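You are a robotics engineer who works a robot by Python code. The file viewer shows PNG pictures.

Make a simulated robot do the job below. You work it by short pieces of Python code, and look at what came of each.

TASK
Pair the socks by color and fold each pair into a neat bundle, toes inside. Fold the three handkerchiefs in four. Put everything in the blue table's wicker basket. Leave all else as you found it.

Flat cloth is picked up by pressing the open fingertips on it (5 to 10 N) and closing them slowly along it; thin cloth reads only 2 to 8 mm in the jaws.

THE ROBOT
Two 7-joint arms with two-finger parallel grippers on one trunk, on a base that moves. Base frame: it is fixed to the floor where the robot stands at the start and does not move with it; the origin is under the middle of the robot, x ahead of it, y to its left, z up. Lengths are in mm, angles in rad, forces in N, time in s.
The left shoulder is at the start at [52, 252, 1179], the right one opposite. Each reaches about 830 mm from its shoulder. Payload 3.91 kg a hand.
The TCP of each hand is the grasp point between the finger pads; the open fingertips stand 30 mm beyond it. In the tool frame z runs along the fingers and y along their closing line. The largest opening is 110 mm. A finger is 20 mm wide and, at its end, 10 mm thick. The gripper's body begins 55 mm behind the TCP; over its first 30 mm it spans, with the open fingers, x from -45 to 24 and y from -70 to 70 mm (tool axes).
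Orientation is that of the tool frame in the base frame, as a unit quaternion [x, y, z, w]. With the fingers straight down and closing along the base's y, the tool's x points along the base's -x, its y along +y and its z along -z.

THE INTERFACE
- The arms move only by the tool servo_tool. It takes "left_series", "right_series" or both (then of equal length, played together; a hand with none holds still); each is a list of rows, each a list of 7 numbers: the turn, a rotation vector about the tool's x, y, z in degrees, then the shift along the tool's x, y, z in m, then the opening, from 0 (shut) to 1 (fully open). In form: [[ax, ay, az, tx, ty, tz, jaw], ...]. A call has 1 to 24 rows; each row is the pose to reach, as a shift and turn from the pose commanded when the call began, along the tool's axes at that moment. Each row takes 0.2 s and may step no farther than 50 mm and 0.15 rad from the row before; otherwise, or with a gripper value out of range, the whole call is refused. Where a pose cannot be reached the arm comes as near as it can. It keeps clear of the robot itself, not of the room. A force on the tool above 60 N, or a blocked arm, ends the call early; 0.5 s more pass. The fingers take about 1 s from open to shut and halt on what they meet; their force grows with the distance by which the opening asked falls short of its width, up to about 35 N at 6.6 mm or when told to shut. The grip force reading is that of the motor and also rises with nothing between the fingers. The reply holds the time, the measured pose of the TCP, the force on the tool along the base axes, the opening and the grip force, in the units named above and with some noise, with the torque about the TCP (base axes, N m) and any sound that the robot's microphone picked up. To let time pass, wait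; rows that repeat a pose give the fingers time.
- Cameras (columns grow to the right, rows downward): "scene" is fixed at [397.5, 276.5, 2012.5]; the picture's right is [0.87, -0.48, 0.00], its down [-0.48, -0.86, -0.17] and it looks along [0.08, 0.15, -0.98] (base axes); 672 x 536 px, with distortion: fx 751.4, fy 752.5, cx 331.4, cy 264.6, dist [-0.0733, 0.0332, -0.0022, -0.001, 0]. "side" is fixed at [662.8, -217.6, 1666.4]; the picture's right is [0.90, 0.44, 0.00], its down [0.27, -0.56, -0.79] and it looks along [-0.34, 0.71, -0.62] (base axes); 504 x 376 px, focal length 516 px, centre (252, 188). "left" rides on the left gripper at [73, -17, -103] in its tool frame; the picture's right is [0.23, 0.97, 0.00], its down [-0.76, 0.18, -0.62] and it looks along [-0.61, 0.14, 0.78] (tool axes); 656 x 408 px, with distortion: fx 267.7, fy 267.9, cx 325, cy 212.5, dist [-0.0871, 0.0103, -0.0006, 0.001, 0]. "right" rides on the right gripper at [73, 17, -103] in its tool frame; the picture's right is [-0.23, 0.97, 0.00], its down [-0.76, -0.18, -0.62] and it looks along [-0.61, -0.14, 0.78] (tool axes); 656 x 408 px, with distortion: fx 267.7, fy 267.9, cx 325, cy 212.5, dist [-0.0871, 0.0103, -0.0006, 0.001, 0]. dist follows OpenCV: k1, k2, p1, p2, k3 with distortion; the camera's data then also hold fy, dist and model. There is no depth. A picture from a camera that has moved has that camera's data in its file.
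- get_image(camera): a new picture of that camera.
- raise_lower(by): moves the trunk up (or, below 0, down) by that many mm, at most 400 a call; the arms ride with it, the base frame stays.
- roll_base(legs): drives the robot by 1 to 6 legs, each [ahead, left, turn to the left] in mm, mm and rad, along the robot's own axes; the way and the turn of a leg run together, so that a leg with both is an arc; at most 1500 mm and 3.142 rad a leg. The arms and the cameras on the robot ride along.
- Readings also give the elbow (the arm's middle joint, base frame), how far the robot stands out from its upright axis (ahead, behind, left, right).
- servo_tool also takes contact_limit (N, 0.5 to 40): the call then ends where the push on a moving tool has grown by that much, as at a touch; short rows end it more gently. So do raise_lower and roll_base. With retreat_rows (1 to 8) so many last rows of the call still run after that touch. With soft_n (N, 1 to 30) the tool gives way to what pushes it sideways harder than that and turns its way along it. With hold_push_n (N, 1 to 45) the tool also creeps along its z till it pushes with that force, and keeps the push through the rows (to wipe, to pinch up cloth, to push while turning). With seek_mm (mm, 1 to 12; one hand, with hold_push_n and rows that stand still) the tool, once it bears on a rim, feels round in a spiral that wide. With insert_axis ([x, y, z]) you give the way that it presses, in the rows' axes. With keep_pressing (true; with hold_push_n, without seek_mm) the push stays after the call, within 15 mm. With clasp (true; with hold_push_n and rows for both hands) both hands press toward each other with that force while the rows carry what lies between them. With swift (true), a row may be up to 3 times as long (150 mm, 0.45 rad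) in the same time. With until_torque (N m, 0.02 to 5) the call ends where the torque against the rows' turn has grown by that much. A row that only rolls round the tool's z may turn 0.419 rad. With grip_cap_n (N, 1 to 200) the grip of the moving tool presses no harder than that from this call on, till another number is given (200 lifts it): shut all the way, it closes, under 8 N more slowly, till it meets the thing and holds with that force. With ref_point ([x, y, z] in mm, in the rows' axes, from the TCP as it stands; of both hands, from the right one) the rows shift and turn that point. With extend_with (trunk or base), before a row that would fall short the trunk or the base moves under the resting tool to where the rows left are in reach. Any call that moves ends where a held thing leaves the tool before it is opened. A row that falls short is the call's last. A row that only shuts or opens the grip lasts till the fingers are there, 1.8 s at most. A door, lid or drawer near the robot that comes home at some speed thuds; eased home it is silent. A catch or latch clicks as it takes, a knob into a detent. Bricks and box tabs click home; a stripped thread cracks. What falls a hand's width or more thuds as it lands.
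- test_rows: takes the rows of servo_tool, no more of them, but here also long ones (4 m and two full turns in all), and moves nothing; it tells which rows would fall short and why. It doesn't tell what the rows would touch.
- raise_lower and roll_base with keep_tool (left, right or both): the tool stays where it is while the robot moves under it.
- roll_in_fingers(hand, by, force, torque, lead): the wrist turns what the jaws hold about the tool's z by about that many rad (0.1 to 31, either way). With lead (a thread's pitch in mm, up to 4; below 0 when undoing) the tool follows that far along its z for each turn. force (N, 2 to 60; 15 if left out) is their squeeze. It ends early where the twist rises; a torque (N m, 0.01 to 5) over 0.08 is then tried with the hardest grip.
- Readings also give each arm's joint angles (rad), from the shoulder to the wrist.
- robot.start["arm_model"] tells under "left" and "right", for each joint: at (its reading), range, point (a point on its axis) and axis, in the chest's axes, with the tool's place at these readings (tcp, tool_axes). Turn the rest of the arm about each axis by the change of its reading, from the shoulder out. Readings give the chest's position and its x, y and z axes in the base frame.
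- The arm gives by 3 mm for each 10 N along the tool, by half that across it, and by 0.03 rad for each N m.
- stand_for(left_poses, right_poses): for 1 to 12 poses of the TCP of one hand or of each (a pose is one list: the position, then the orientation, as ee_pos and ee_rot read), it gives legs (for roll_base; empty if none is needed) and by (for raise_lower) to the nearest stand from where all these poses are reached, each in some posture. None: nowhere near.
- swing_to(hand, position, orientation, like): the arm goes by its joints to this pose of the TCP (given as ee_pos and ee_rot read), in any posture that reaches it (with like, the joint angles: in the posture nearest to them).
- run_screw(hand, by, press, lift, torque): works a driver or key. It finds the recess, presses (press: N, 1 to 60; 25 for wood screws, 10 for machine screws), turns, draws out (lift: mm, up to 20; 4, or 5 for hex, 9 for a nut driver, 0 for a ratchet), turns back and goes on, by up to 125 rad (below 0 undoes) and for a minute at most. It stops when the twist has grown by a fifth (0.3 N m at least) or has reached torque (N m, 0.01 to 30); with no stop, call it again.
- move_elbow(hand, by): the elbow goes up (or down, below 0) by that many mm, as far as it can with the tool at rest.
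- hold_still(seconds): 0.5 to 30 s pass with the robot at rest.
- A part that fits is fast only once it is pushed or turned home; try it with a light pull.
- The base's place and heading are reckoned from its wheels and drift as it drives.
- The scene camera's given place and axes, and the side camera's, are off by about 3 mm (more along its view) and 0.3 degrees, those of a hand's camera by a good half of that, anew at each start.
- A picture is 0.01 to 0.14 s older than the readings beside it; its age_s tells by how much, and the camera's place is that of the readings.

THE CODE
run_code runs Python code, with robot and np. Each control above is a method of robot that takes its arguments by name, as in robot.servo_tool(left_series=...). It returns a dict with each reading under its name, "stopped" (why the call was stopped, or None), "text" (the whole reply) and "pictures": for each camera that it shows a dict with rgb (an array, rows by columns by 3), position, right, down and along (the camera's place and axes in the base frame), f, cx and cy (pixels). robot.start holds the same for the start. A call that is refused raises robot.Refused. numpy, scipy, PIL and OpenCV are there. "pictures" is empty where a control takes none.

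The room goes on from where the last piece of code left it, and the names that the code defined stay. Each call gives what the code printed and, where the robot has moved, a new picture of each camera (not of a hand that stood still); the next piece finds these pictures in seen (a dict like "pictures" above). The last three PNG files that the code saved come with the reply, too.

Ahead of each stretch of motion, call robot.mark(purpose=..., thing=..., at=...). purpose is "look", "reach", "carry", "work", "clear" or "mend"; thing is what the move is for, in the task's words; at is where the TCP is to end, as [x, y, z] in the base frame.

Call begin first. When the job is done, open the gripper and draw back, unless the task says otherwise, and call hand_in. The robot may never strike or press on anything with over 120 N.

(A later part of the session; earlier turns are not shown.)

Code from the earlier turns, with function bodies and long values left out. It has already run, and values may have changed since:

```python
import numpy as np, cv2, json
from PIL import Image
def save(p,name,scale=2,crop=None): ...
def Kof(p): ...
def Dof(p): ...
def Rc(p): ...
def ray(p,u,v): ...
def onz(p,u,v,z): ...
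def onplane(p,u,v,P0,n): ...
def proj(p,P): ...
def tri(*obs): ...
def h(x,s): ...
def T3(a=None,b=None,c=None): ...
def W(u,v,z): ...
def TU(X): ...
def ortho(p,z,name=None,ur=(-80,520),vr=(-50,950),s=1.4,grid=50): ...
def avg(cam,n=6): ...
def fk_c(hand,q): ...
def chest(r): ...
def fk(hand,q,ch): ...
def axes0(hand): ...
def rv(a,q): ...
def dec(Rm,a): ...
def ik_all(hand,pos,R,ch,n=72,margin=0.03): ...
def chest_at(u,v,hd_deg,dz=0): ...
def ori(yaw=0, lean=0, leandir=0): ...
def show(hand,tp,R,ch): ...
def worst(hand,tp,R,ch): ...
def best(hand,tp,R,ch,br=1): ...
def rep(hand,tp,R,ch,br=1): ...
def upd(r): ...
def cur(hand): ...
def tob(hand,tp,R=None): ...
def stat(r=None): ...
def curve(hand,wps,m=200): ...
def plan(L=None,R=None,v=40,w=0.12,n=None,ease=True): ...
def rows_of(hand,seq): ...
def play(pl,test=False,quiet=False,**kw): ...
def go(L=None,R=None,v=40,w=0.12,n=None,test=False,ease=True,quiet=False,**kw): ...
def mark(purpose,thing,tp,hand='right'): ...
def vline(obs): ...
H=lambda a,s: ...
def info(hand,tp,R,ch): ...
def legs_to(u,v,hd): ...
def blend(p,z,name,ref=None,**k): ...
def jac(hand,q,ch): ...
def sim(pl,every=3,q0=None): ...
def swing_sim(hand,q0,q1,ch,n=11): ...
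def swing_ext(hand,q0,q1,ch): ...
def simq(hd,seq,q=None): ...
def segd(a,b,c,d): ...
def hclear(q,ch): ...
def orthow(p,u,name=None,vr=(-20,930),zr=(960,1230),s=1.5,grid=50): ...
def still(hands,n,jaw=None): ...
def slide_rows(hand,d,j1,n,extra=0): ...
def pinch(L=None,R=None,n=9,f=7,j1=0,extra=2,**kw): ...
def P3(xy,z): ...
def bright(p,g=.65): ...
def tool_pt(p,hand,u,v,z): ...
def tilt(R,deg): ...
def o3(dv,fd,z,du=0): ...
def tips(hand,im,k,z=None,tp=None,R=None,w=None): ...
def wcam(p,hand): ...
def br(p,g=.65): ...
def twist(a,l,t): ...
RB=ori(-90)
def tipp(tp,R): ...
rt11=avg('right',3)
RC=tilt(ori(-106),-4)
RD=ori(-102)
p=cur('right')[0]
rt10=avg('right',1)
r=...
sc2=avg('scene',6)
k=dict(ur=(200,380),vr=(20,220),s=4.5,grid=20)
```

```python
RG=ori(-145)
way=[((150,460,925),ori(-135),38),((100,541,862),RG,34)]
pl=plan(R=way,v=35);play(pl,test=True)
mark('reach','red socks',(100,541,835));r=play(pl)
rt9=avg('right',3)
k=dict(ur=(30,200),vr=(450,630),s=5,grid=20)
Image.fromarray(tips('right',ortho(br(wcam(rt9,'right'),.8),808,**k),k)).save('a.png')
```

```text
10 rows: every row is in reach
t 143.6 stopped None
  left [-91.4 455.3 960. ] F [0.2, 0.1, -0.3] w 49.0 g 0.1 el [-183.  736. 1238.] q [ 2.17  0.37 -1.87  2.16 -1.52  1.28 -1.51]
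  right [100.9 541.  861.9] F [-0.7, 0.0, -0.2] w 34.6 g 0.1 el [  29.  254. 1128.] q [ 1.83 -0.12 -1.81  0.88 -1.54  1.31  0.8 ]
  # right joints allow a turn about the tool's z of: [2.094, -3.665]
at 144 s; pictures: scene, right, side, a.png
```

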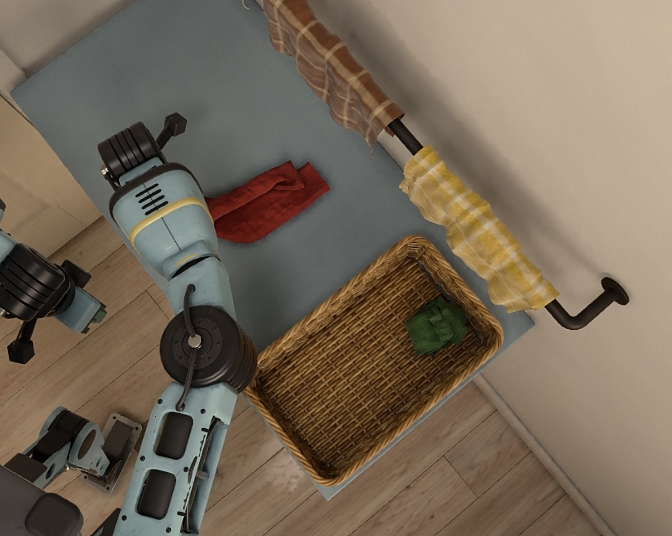

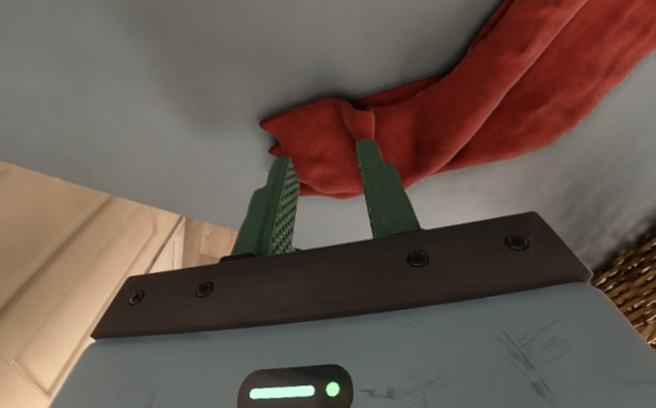

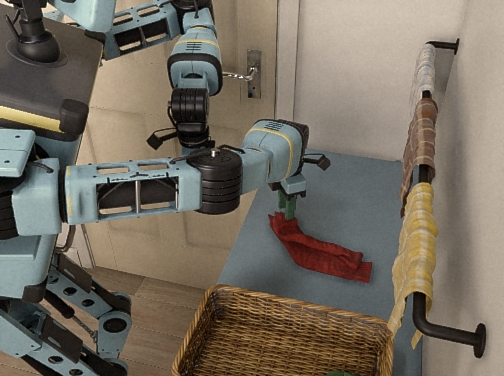

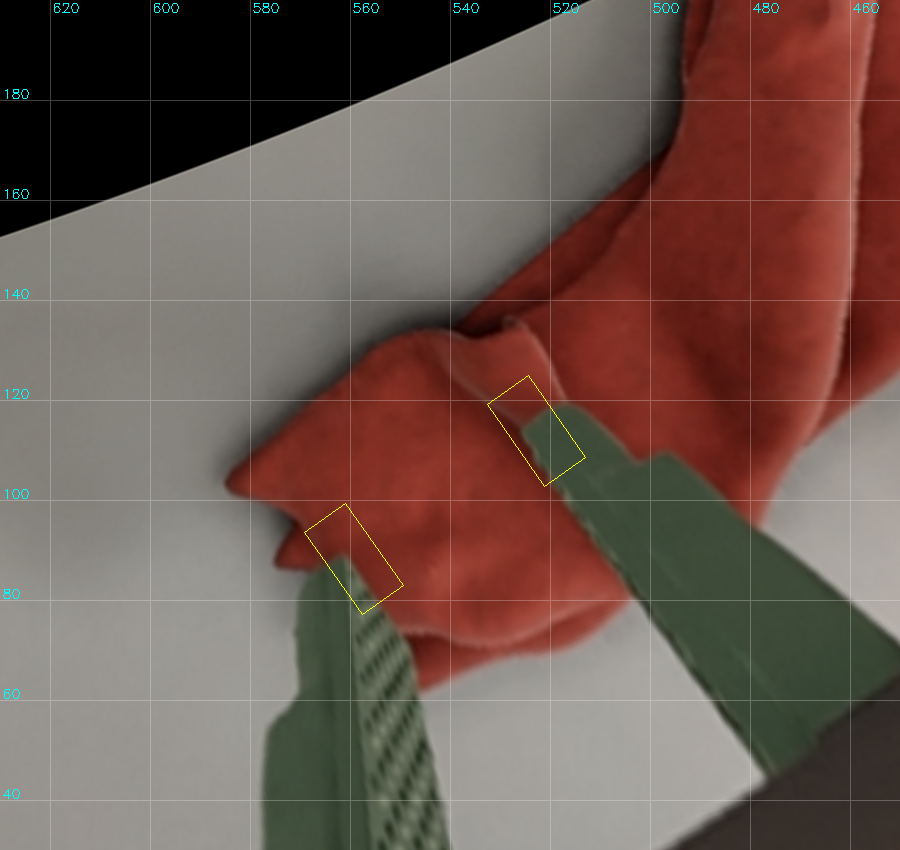

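```python
RG=tilt(ori(-145),-3)
r=go(R=[((96,544,841),RG,31)],n=3,quiet=True)
r=upd(robot.servo_tool(**still(('right',),4),hold_push_n=8));stat(r)
r=pinch(R=np.array([0.57,-0.82])*6,n=8,f=8,extra=2)
rt10=avg('right',2);save(bright(rt10,.8),'a.png',5,(220,60,480,240))
```

```text
t 145.6 stopped None
  left [-92.  454.9 960.1] F [0.1, 0.2, -0.3] w 49.0 g 0.0 el [-183.  736. 1238.] q [ 2.17  0.37 -1.87  2.16 -1.52  1.28 -1.51]
  right [ 95.5 544.  835.2] F [0.1, -0.9, 7.6] w 31.4 g 0.0 el [  12.  271. 1113.] q [ 1.78 -0.19 -1.84  0.77 -1.56  1.31  0.78]
  # right joints allow a turn about the tool's z of: [2.094, -3.665]
t 149.2 stopped None
  left [-92.  455.4 960. ] F [0.2, 0.1, -0.4] w 49.0 g 0.1 el [-183.  736. 1238.] q [ 2.17  0.37 -1.87  2.16 -1.52  1.28 -1.51]
  right [ 98.1 540.1 835.4] F [-2.0, 2.5, 8.1] w 4.8 g 23.5 el [  17.  265. 1114.] q [ 1.78 -0.17 -1.85  0.8  -1.57  1.31  0.8 ]
  # right joints allow a turn about the tool's z of: [2.094, -3.665]
at 149 s; pictures: scene, right, side, a.png
```

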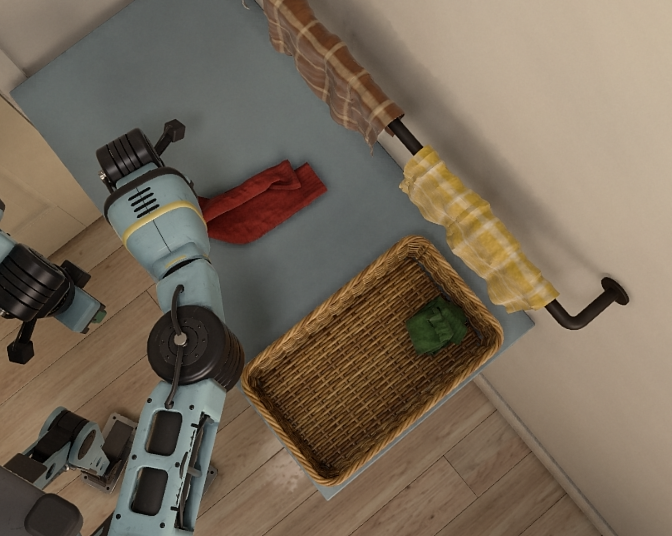

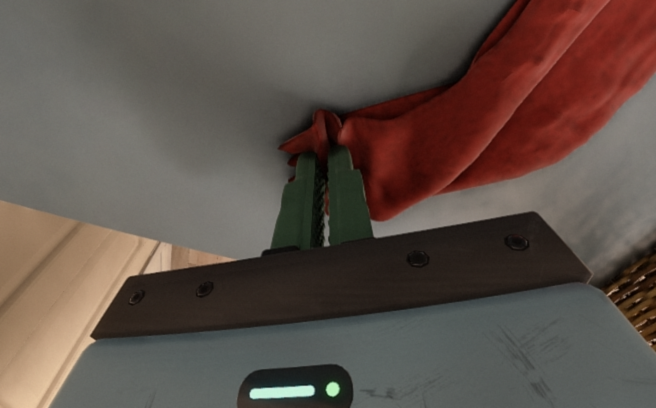

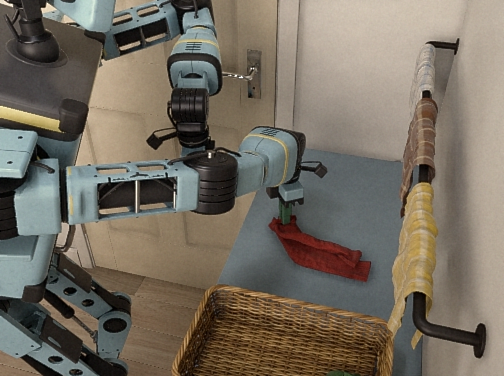

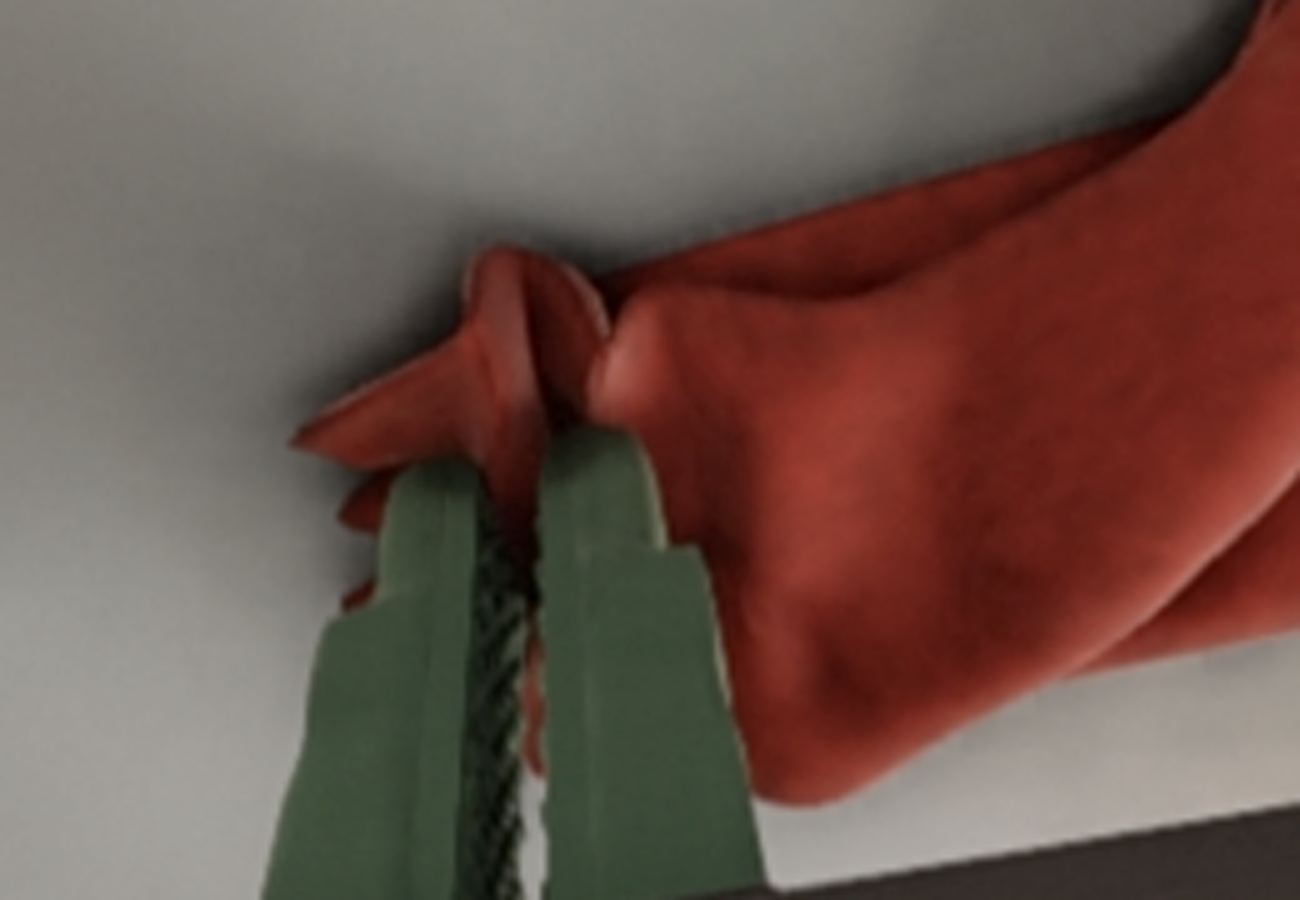

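```python
mark('carry','red socks',(60,190,1130))
r=go(R=[((108,530,880),RG),((128,505,945),ori(-140))],v=28)
sd4=avg('side',2);save(bright(sd4,.8),'b.png',6,(240,150,400,300))
```

```text
t 150.9 stopped None
  left [-91.6 455.5 959.9] F [0.2, -0.1, -0.4] w 49.0 g 0.0 el [-183.  736. 1238.] q [ 2.17  0.37 -1.87  2.16 -1.52  1.28 -1.51]
  right [129.6 503.4 941.4] F [-0.6, -0.2, -0.6] w 4.8 g 23.5 el [  58.  211. 1174.] q [ 1.96  0.03 -1.74  1.05 -1.48  1.43  0.72]
  # right joints allow a turn about the tool's z of: [2.269, -3.665]
at 151 s; pictures: scene, right, side, b.png
```

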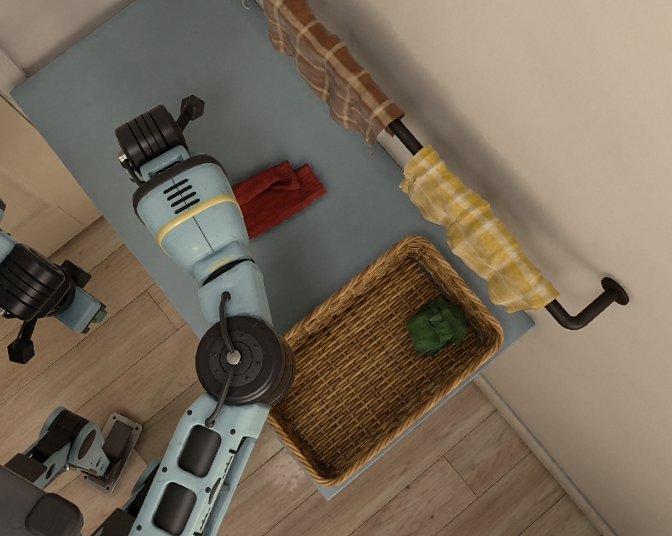

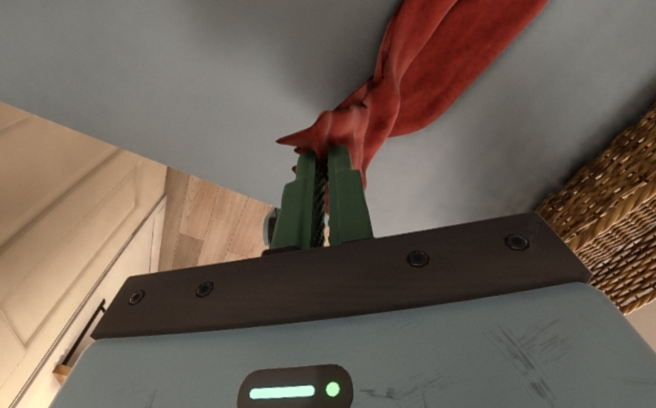

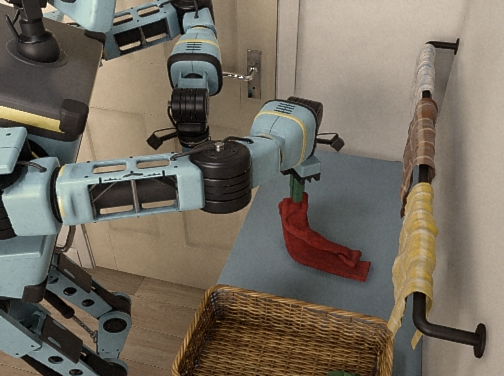

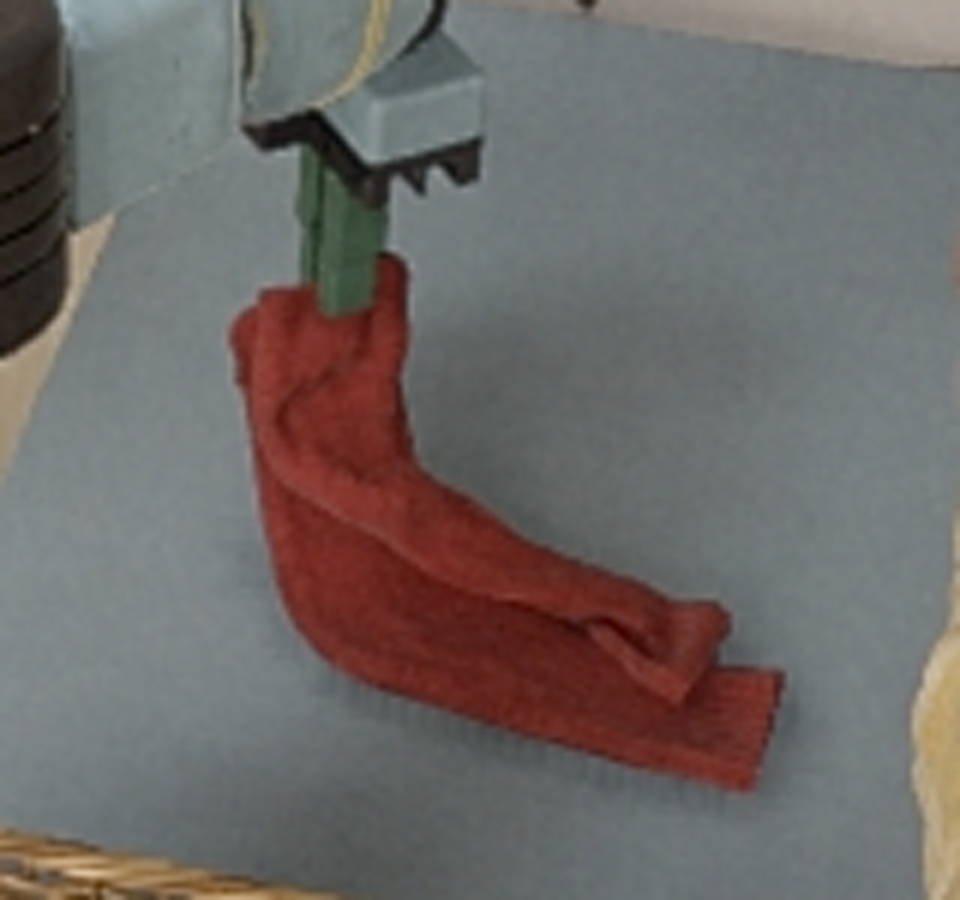

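```python
way=[((160,470,1050),ori(-132)),((160,420,1165),ori(-120)),((70,310,1195),ori(-105)),((-45,215,1190),ori(-92)),((-46,190,1110),ori(-90,12,180)),((-36,188,1020),ori(-90,25,180)),((-5,188,958),ori(-90,30,180))]
pl=plan(R=way,v=36);play(pl,test=True);sim(pl,4)
pl1={'right':pl['right'][:10]};r=play(pl1,quiet=True);sd4=avg('side',1);save(bright(sd4,.8),'b.png',5,(200,60,400,300))
r=play({'right':pl['right'][10:]})
```

```text
23 rows: every row is in reach
right 0 [137. 499. 960.] err 0.0 el [  61.  206. 1183.] wr [ 143.  501. 1150.] [ 1.99  0.05 -1.72  1.06 -1.47  1.46  0.68]
right 4 [ 160.  454. 1098.] err 0.0 el [  67.  165. 1257.] wr [ 165.  456. 1288.] [ 2.2   0.17 -1.65  1.11 -1.34  1.65  0.43]
right 8 [ 134.  375. 1184.] err 0.0 el [  65.   84. 1310.] wr [ 139.  377. 1374.] [ 2.39  0.4  -1.63  1.39 -1.2   1.74  0.25]
right 12 [  12.  265. 1194.] err 0.0 el [  47.  -33. 1318.] wr [  17.  267. 1384.] [ 2.5   0.74 -1.53  2.04 -1.03  1.74  0.35]
right 16 [ -46.  194. 1141.] err 0.0 el [  36. -102. 1266.] wr [ -14.  196. 1329.] [ 2.37  0.98 -1.45  2.35 -0.94  1.69  0.28]
right 20 [-28. 188. 996.] err 0.0 el [  40. -118. 1179.] wr [  63.  190. 1165.] [ 1.97  1.06 -1.63  2.25 -1.13  1.52 -0.  ]
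right 22 [ -5. 188. 958.] err 0.0 el [  42. -112. 1160.] wr [  95.  190. 1122.] [ 1.88  1.04 -1.66  2.13 -1.17  1.51 -0.12]
t 158.1 stopped None
  left [-91.6 455.2 960.2] F [-0.2, 0.1, -0.2] w 49.0 g 0.0 el [-183.  736. 1237.] q [ 2.17  0.37 -1.87  2.16 -1.52  1.28 -1.51]
  right [ -4.4 188.  957.3] F [-0.5, -0.3, 0.3] w 4.6 g 22.3 el [  43. -111. 1166.] q [ 1.91  1.04 -1.7   2.13 -1.16  1.49 -0.14]
  # right joints allow a turn about the tool's z of: [3.316, -2.967]
at 159 s; pictures: scene, right, side, b.png
```

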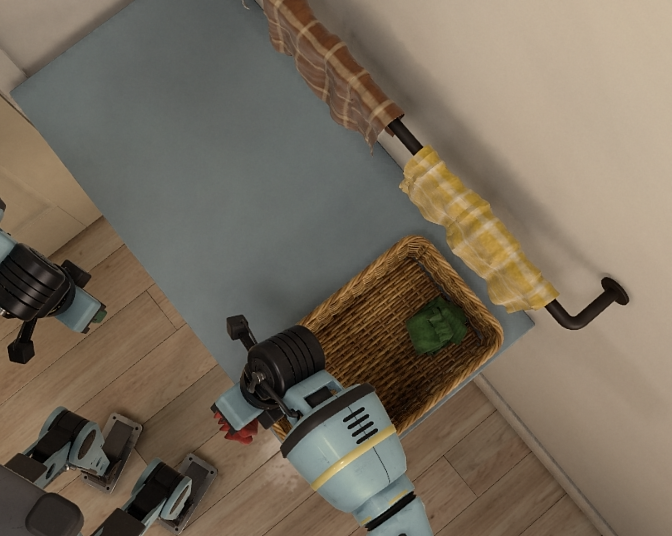

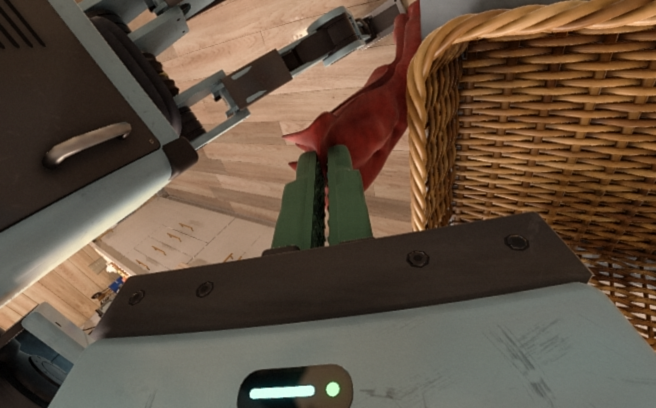

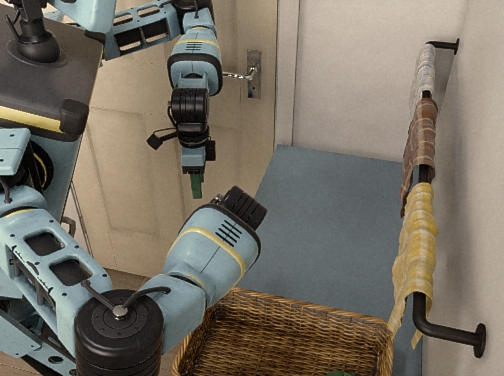

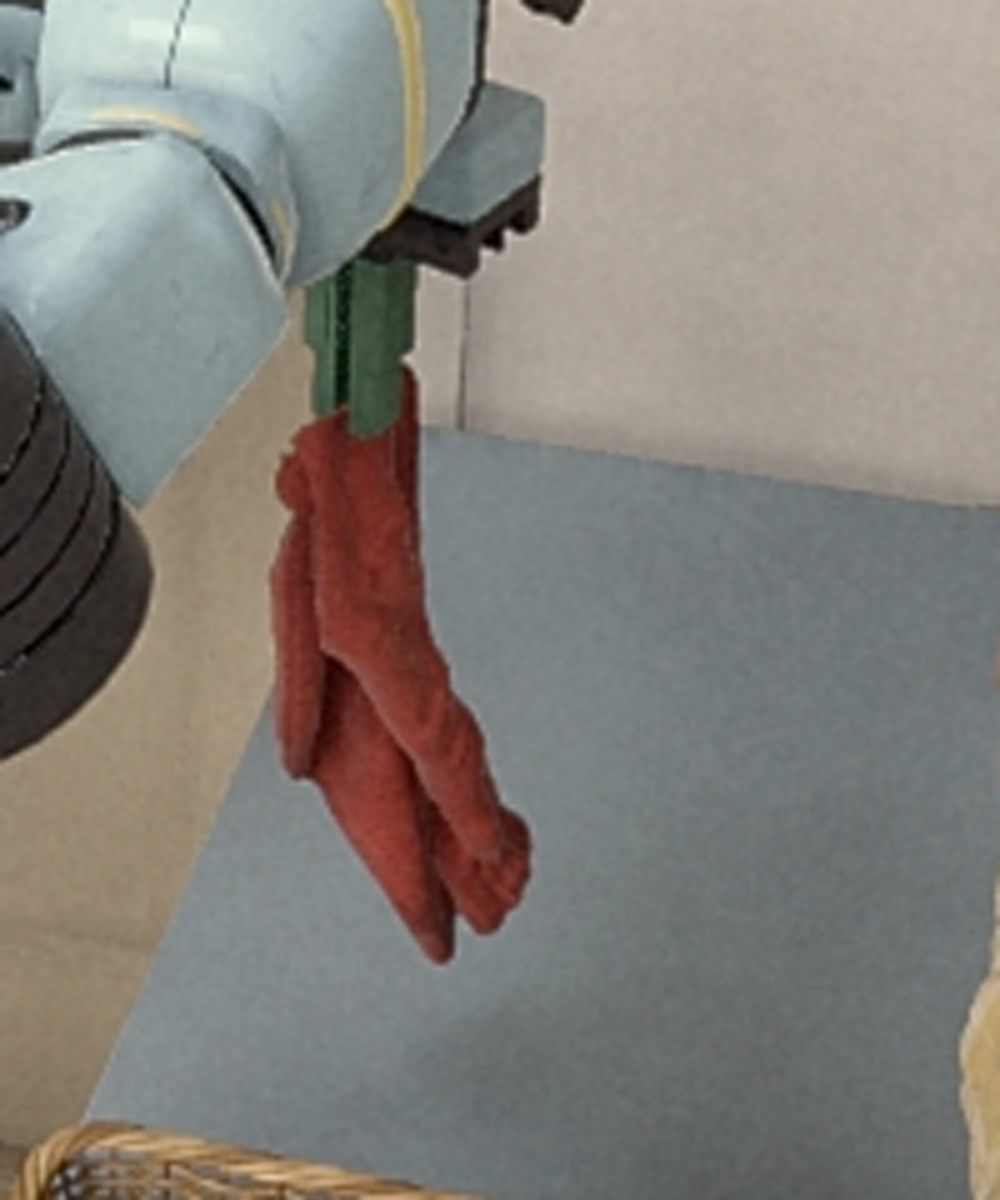

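```python
way=[((45,166,940),ori(-90,28,180)),((130,162,965),ori(-90,15,180)),((200,164,1005),ori(-90,4,180)),((245,170,1015),RB)]
mark('work','red socks',(245,170,1015));r=go(R=way,v=20)
sc2=avg('scene',2);rt11=avg('right',1)
save(bright(sc2,.8),'b.png',4,(230,230,510,500));save(bright(rt11,.8),'c.png',3,(0,0,420,260))
```

```text
t 162.3 stopped None
  left [-91.6 455.1 960.2] F [0.2, 0.2, -0.2] w 49.0 g 0.1 el [-184.  736. 1238.] q [ 2.17  0.37 -1.87  2.16 -1.53  1.28 -1.51]
  right [ 245.3  169.8 1013.2] F [-0.8, 0.0, 0.1] w 4.3 g 21.7 el [  63.  -73. 1200.] q [ 2.06  0.91 -1.65  1.52 -1.51  1.57 -0.55]
  # right joints allow a turn about the tool's z of: [3.491, -2.443]
at 163 s; pictures: scene, right, side, b.png, c.png
```

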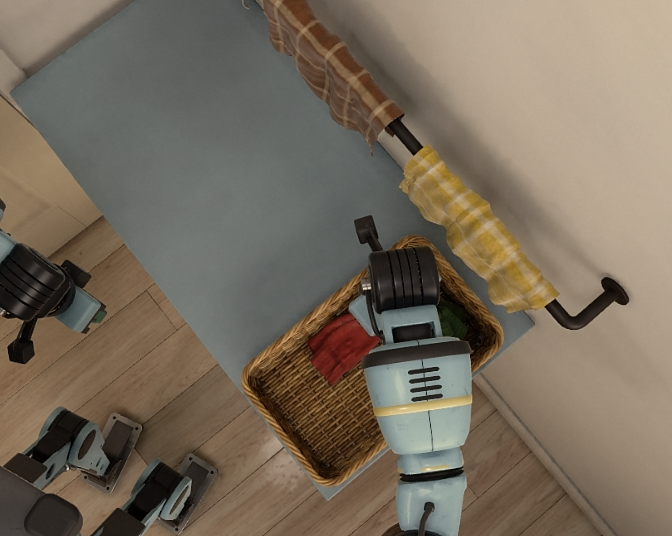

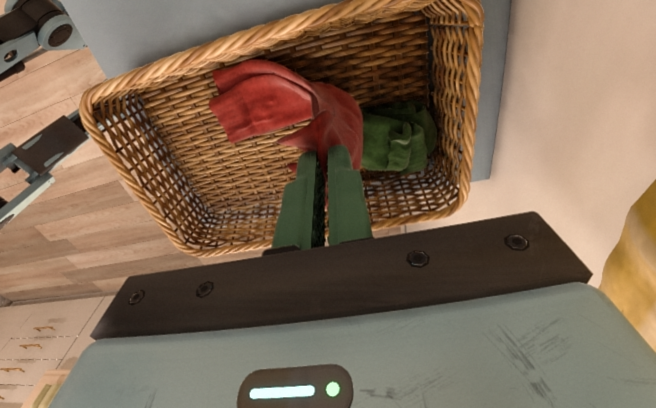

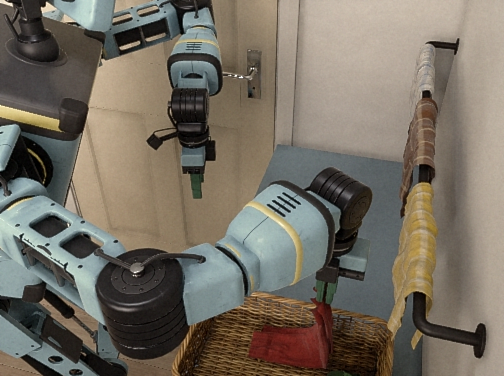

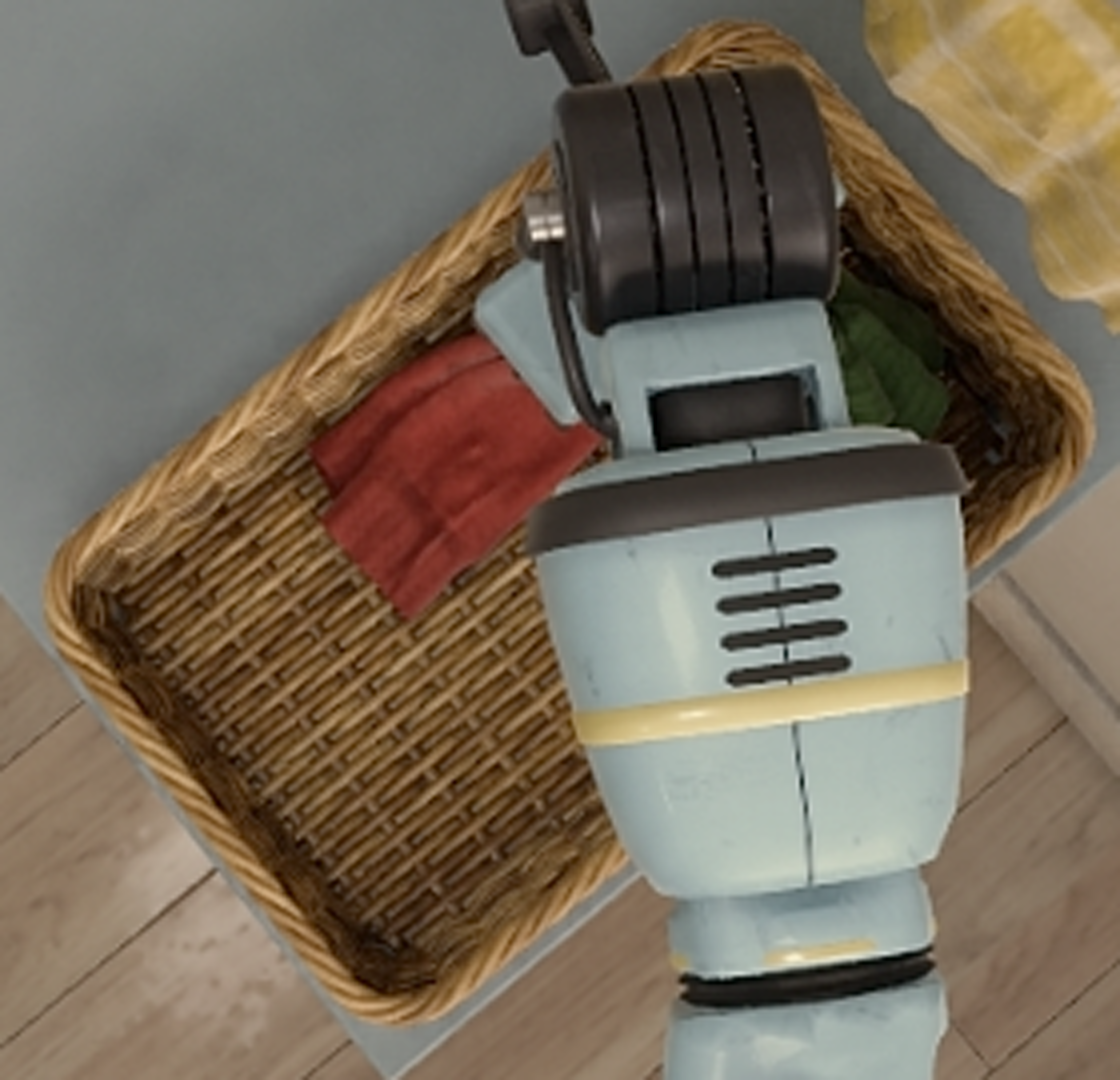

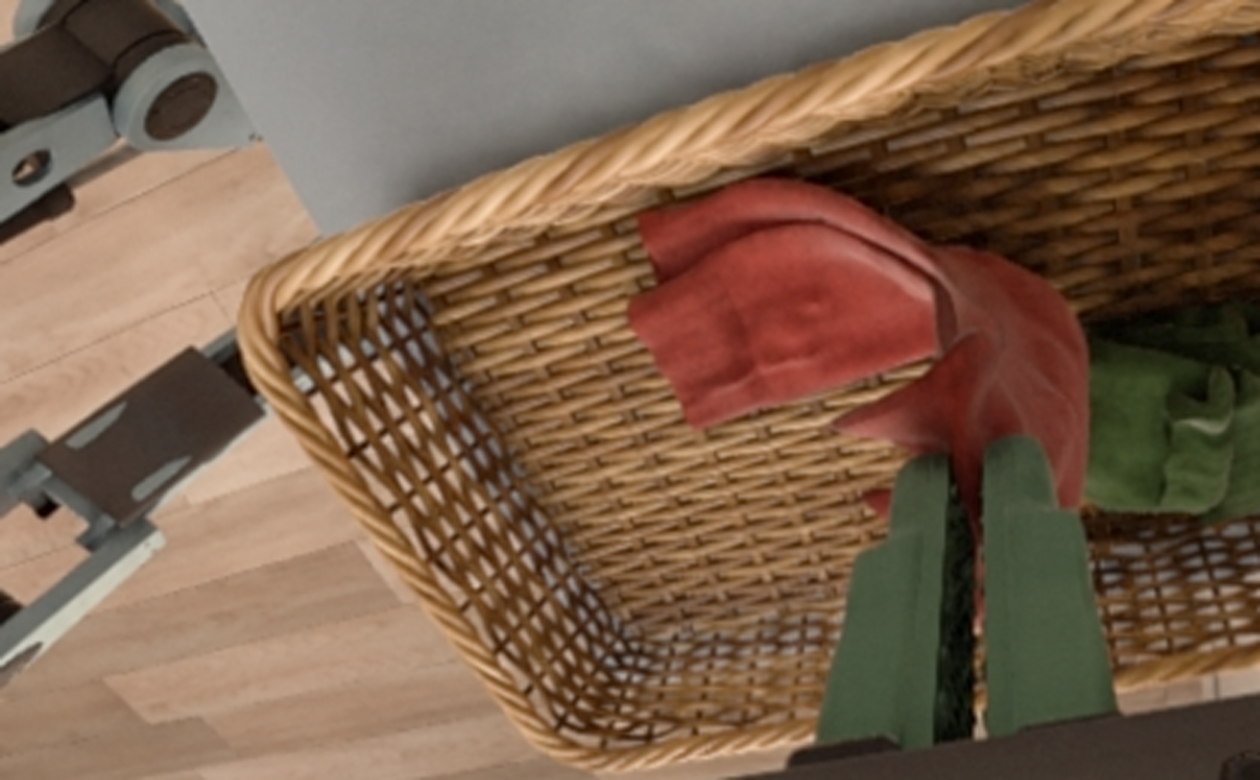

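```python
R1=ori(-88,20,0)
way=[((285,181,975),ori(-90,10,0)),(tipp((338,192,900),R1),R1)]
r=go(R=way,v=18)
sc2=avg('scene',3);rt11=avg('right',2)
k=dict(ur=(80,380),vr=(50,250),s=3.4,grid=20)
Image.fromarray(np.hstack([ortho(br(sc2,.7),818,**k),ortho(br(wcam(rt11,'right'),.7),818,**k)])).save('a.png');save(bright(rt11,.8),'c.png',3,(0,0,460,260))
```

```text
t 164.7 stopped None
  left [-91.4 455.2 960.2] F [0.3, 0.2, -0.2] w 49.0 g 0.1 el [-184.  736. 1238.] q [ 2.17  0.37 -1.87  2.16 -1.53  1.28 -1.51]
  right [327.  191.7 927.6] F [-0.9, 0.0, -0.1] w 4.3 g 20.9 el [  75.  -40. 1162.] q [ 1.9   0.8  -1.71  1.38 -1.88  1.21 -0.55]
  # right joints allow a turn about the tool's z of: [3.665, -2.443]
at 165 s; pictures: scene, right, side, a.png, c.png
```

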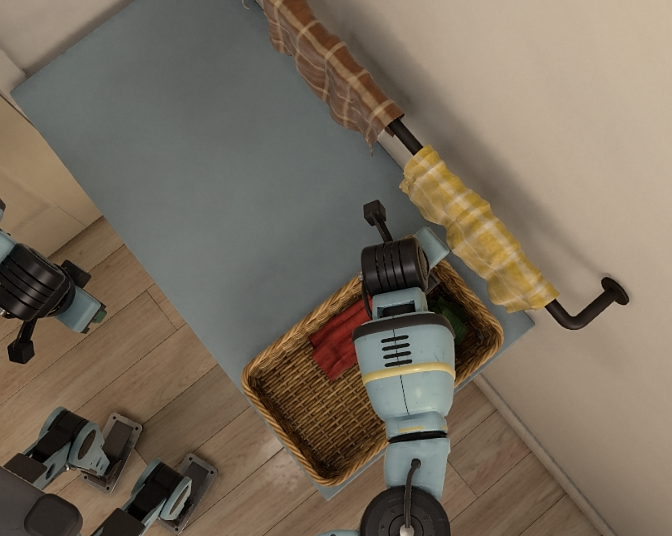

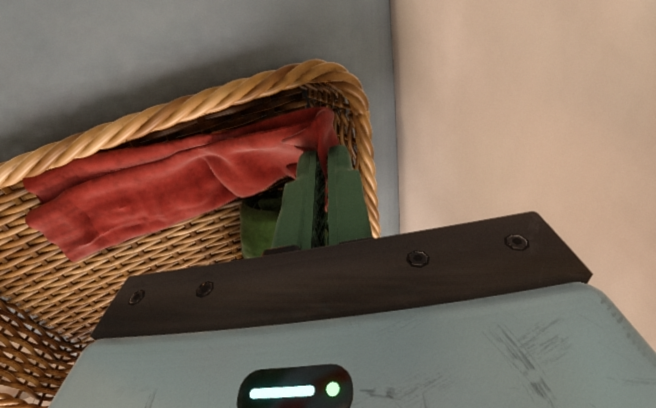

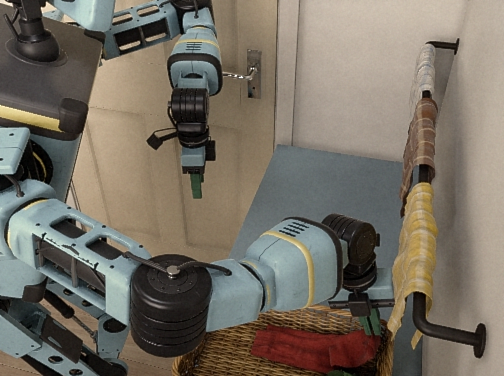

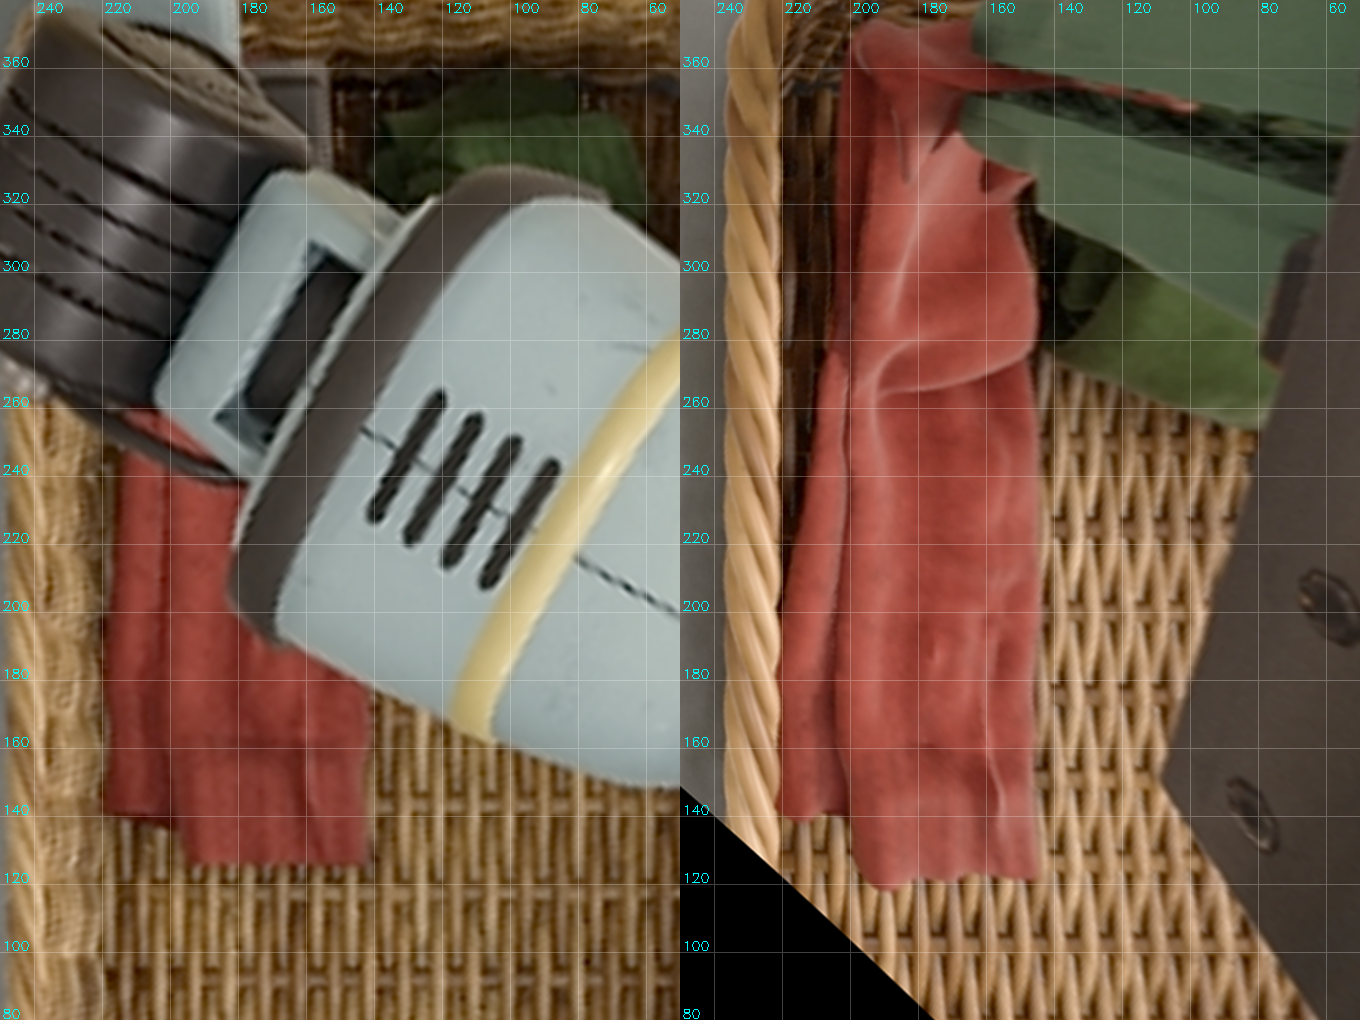

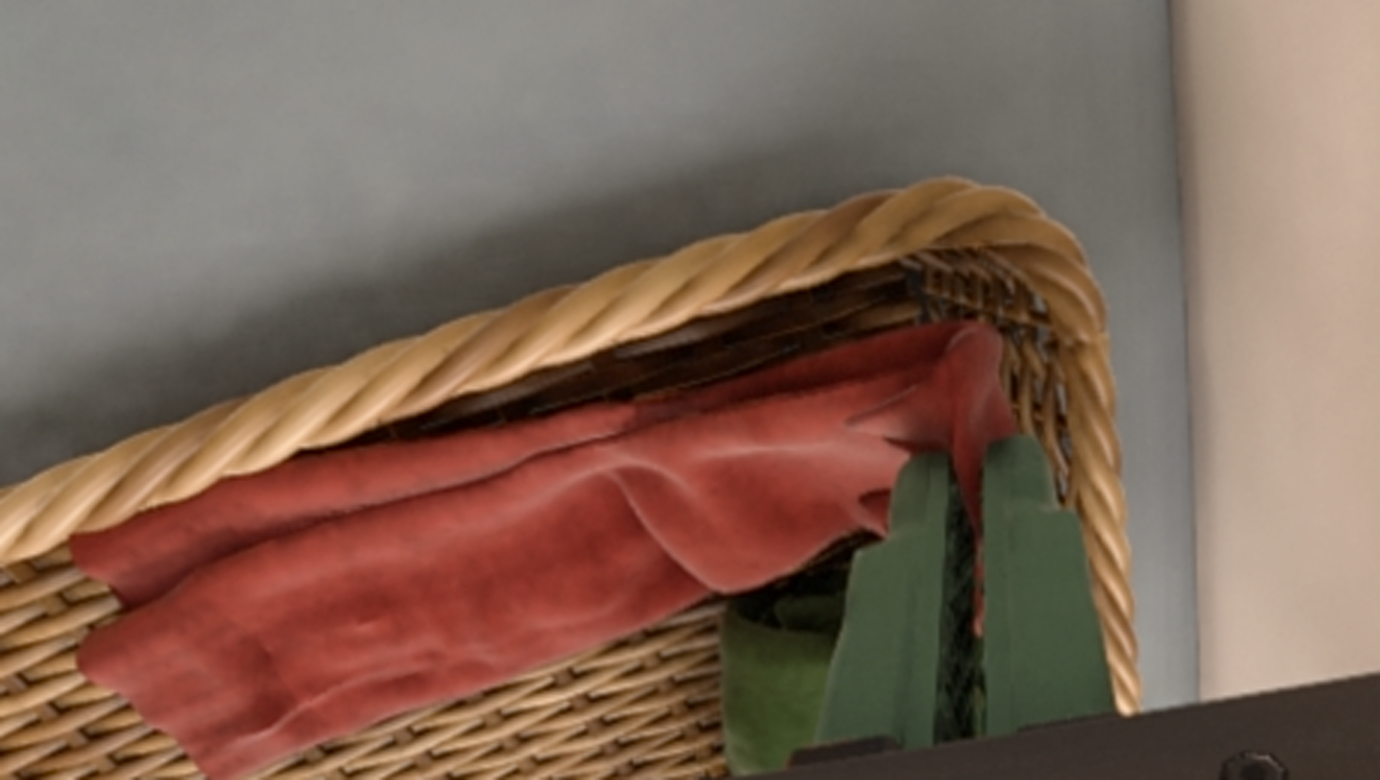

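```python
R1=ori(-90,22,0);R2=ori(-90,30,0)
way=[(tipp((344,190,876),R1),R1),(tipp((322,186,868),R1),R1),(tipp((292,183,852),R2),R2)]
r=go(R=way,v=12,quiet=True)
r=go(R=[(tipp((278,181,828),R2),R2)],n=3,ease=False,contact_limit=2.5)
rt11=avg('right',1);save(bright(rt11,.8),'b.png',3,(60,0,480,260))
```

```text
t 169.3 stopped None
  left [-91.6 455.3 960.2] F [0.2, 0.3, -0.1] w 49.0 g 0.0 el [-184.  736. 1238.] q [ 2.17  0.37 -1.87  2.16 -1.52  1.28 -1.51]
  right [264.  180.8 854.6] F [-0.3, -0.1, 2.2] w 3.8 g 35.3 el [  57.  -78. 1133.] q [ 1.78  0.92 -1.82  1.73 -2.32  1.1  -0.08]
  # right joints allow a turn about the tool's z of: [3.84, -3.142]
at 169 s; pictures: scene, right, side, b.png
```

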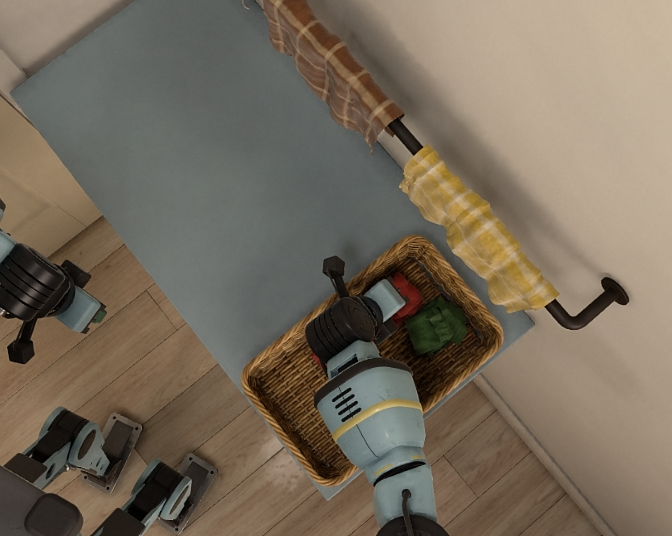

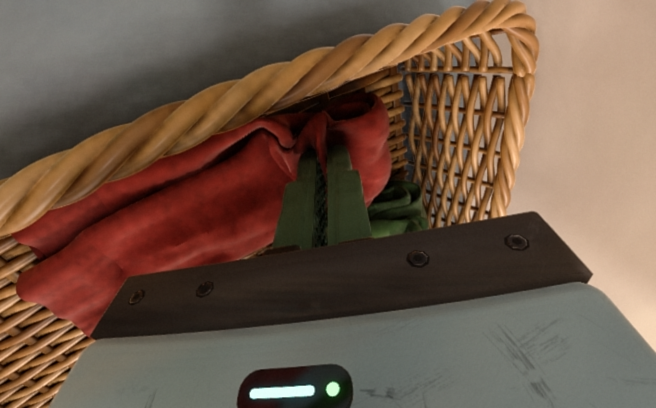

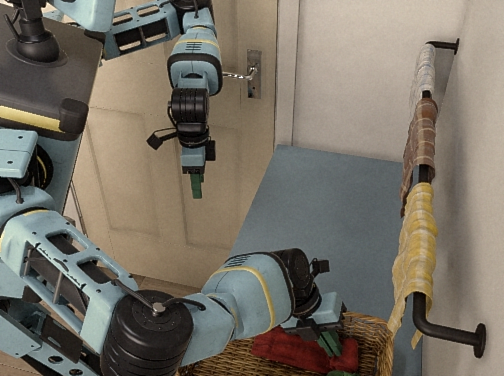

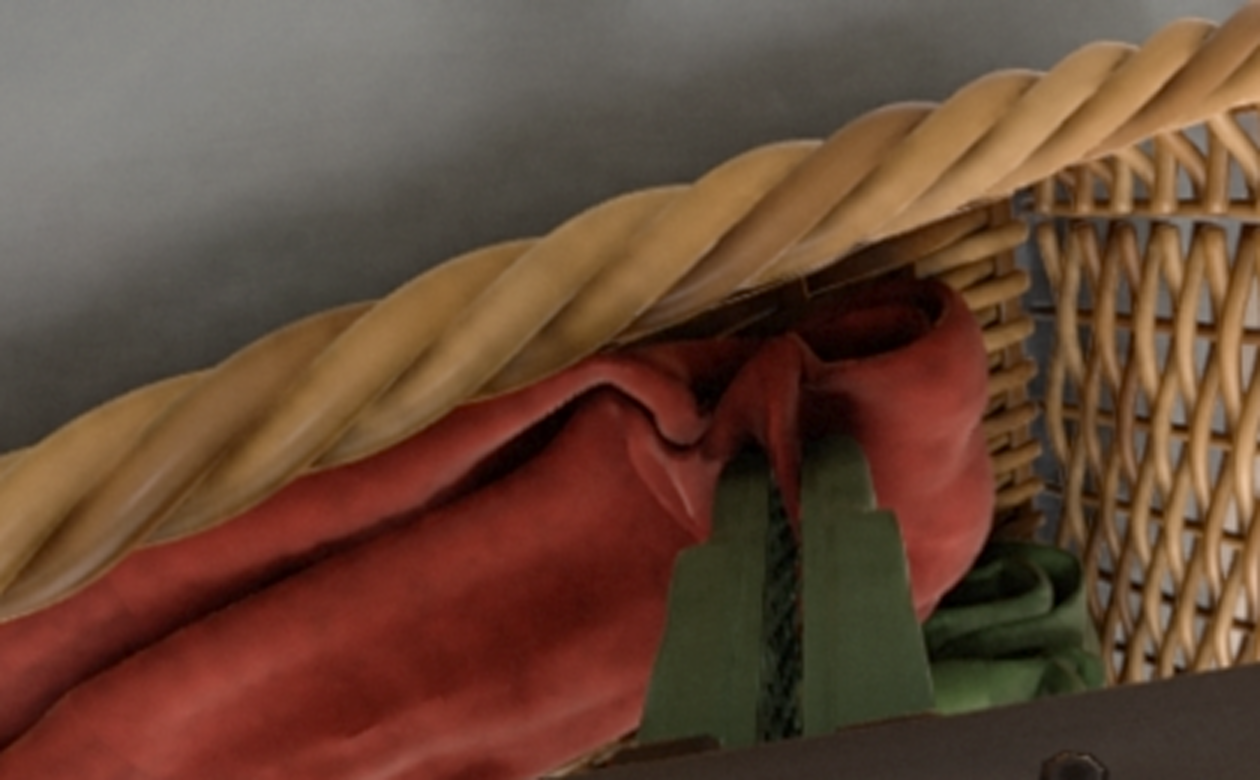

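```python
mark('clear','red socks',(168,182,880))
way=[(tipp((277,181,835),R2),R2,20),(tipp((260,181,846),R2),R2,26),((215,182,900),ori(-90,15,0),32),((168,182,880),RB,36)]
r=go(R=way,v=16,w=.1)
rt11=avg('right',3);sc2=avg('scene',4)
k=dict(ur=(80,380),vr=(50,250),s=3.4,grid=20)
Image.fromarray(np.hstack([ortho(br(sc2,.7),822,**k),tips('right',ortho(br(wcam(rt11,'right'),.7),817,**k),k)])).save('a.png')
```

```text
t 171.6 stopped None
  left [-91.5 455.3 960.2] F [0.3, 0.2, -0.3] w 49.0 g 0.1 el [-184.  736. 1237.] q [ 2.17  0.37 -1.87  2.16 -1.52  1.28 -1.51]
  right [167.9 182.1 880.2] F [-0.2, 0.2, 0.3] w 35.5 g 0.0 el [  55.  -88. 1150.] q [ 1.85  0.96 -1.76  1.8  -1.69  1.33 -0.31]
  # right joints allow a turn about the tool's z of: [3.316, -2.618]
at 172 s; pictures: scene, right, side, a.png
```

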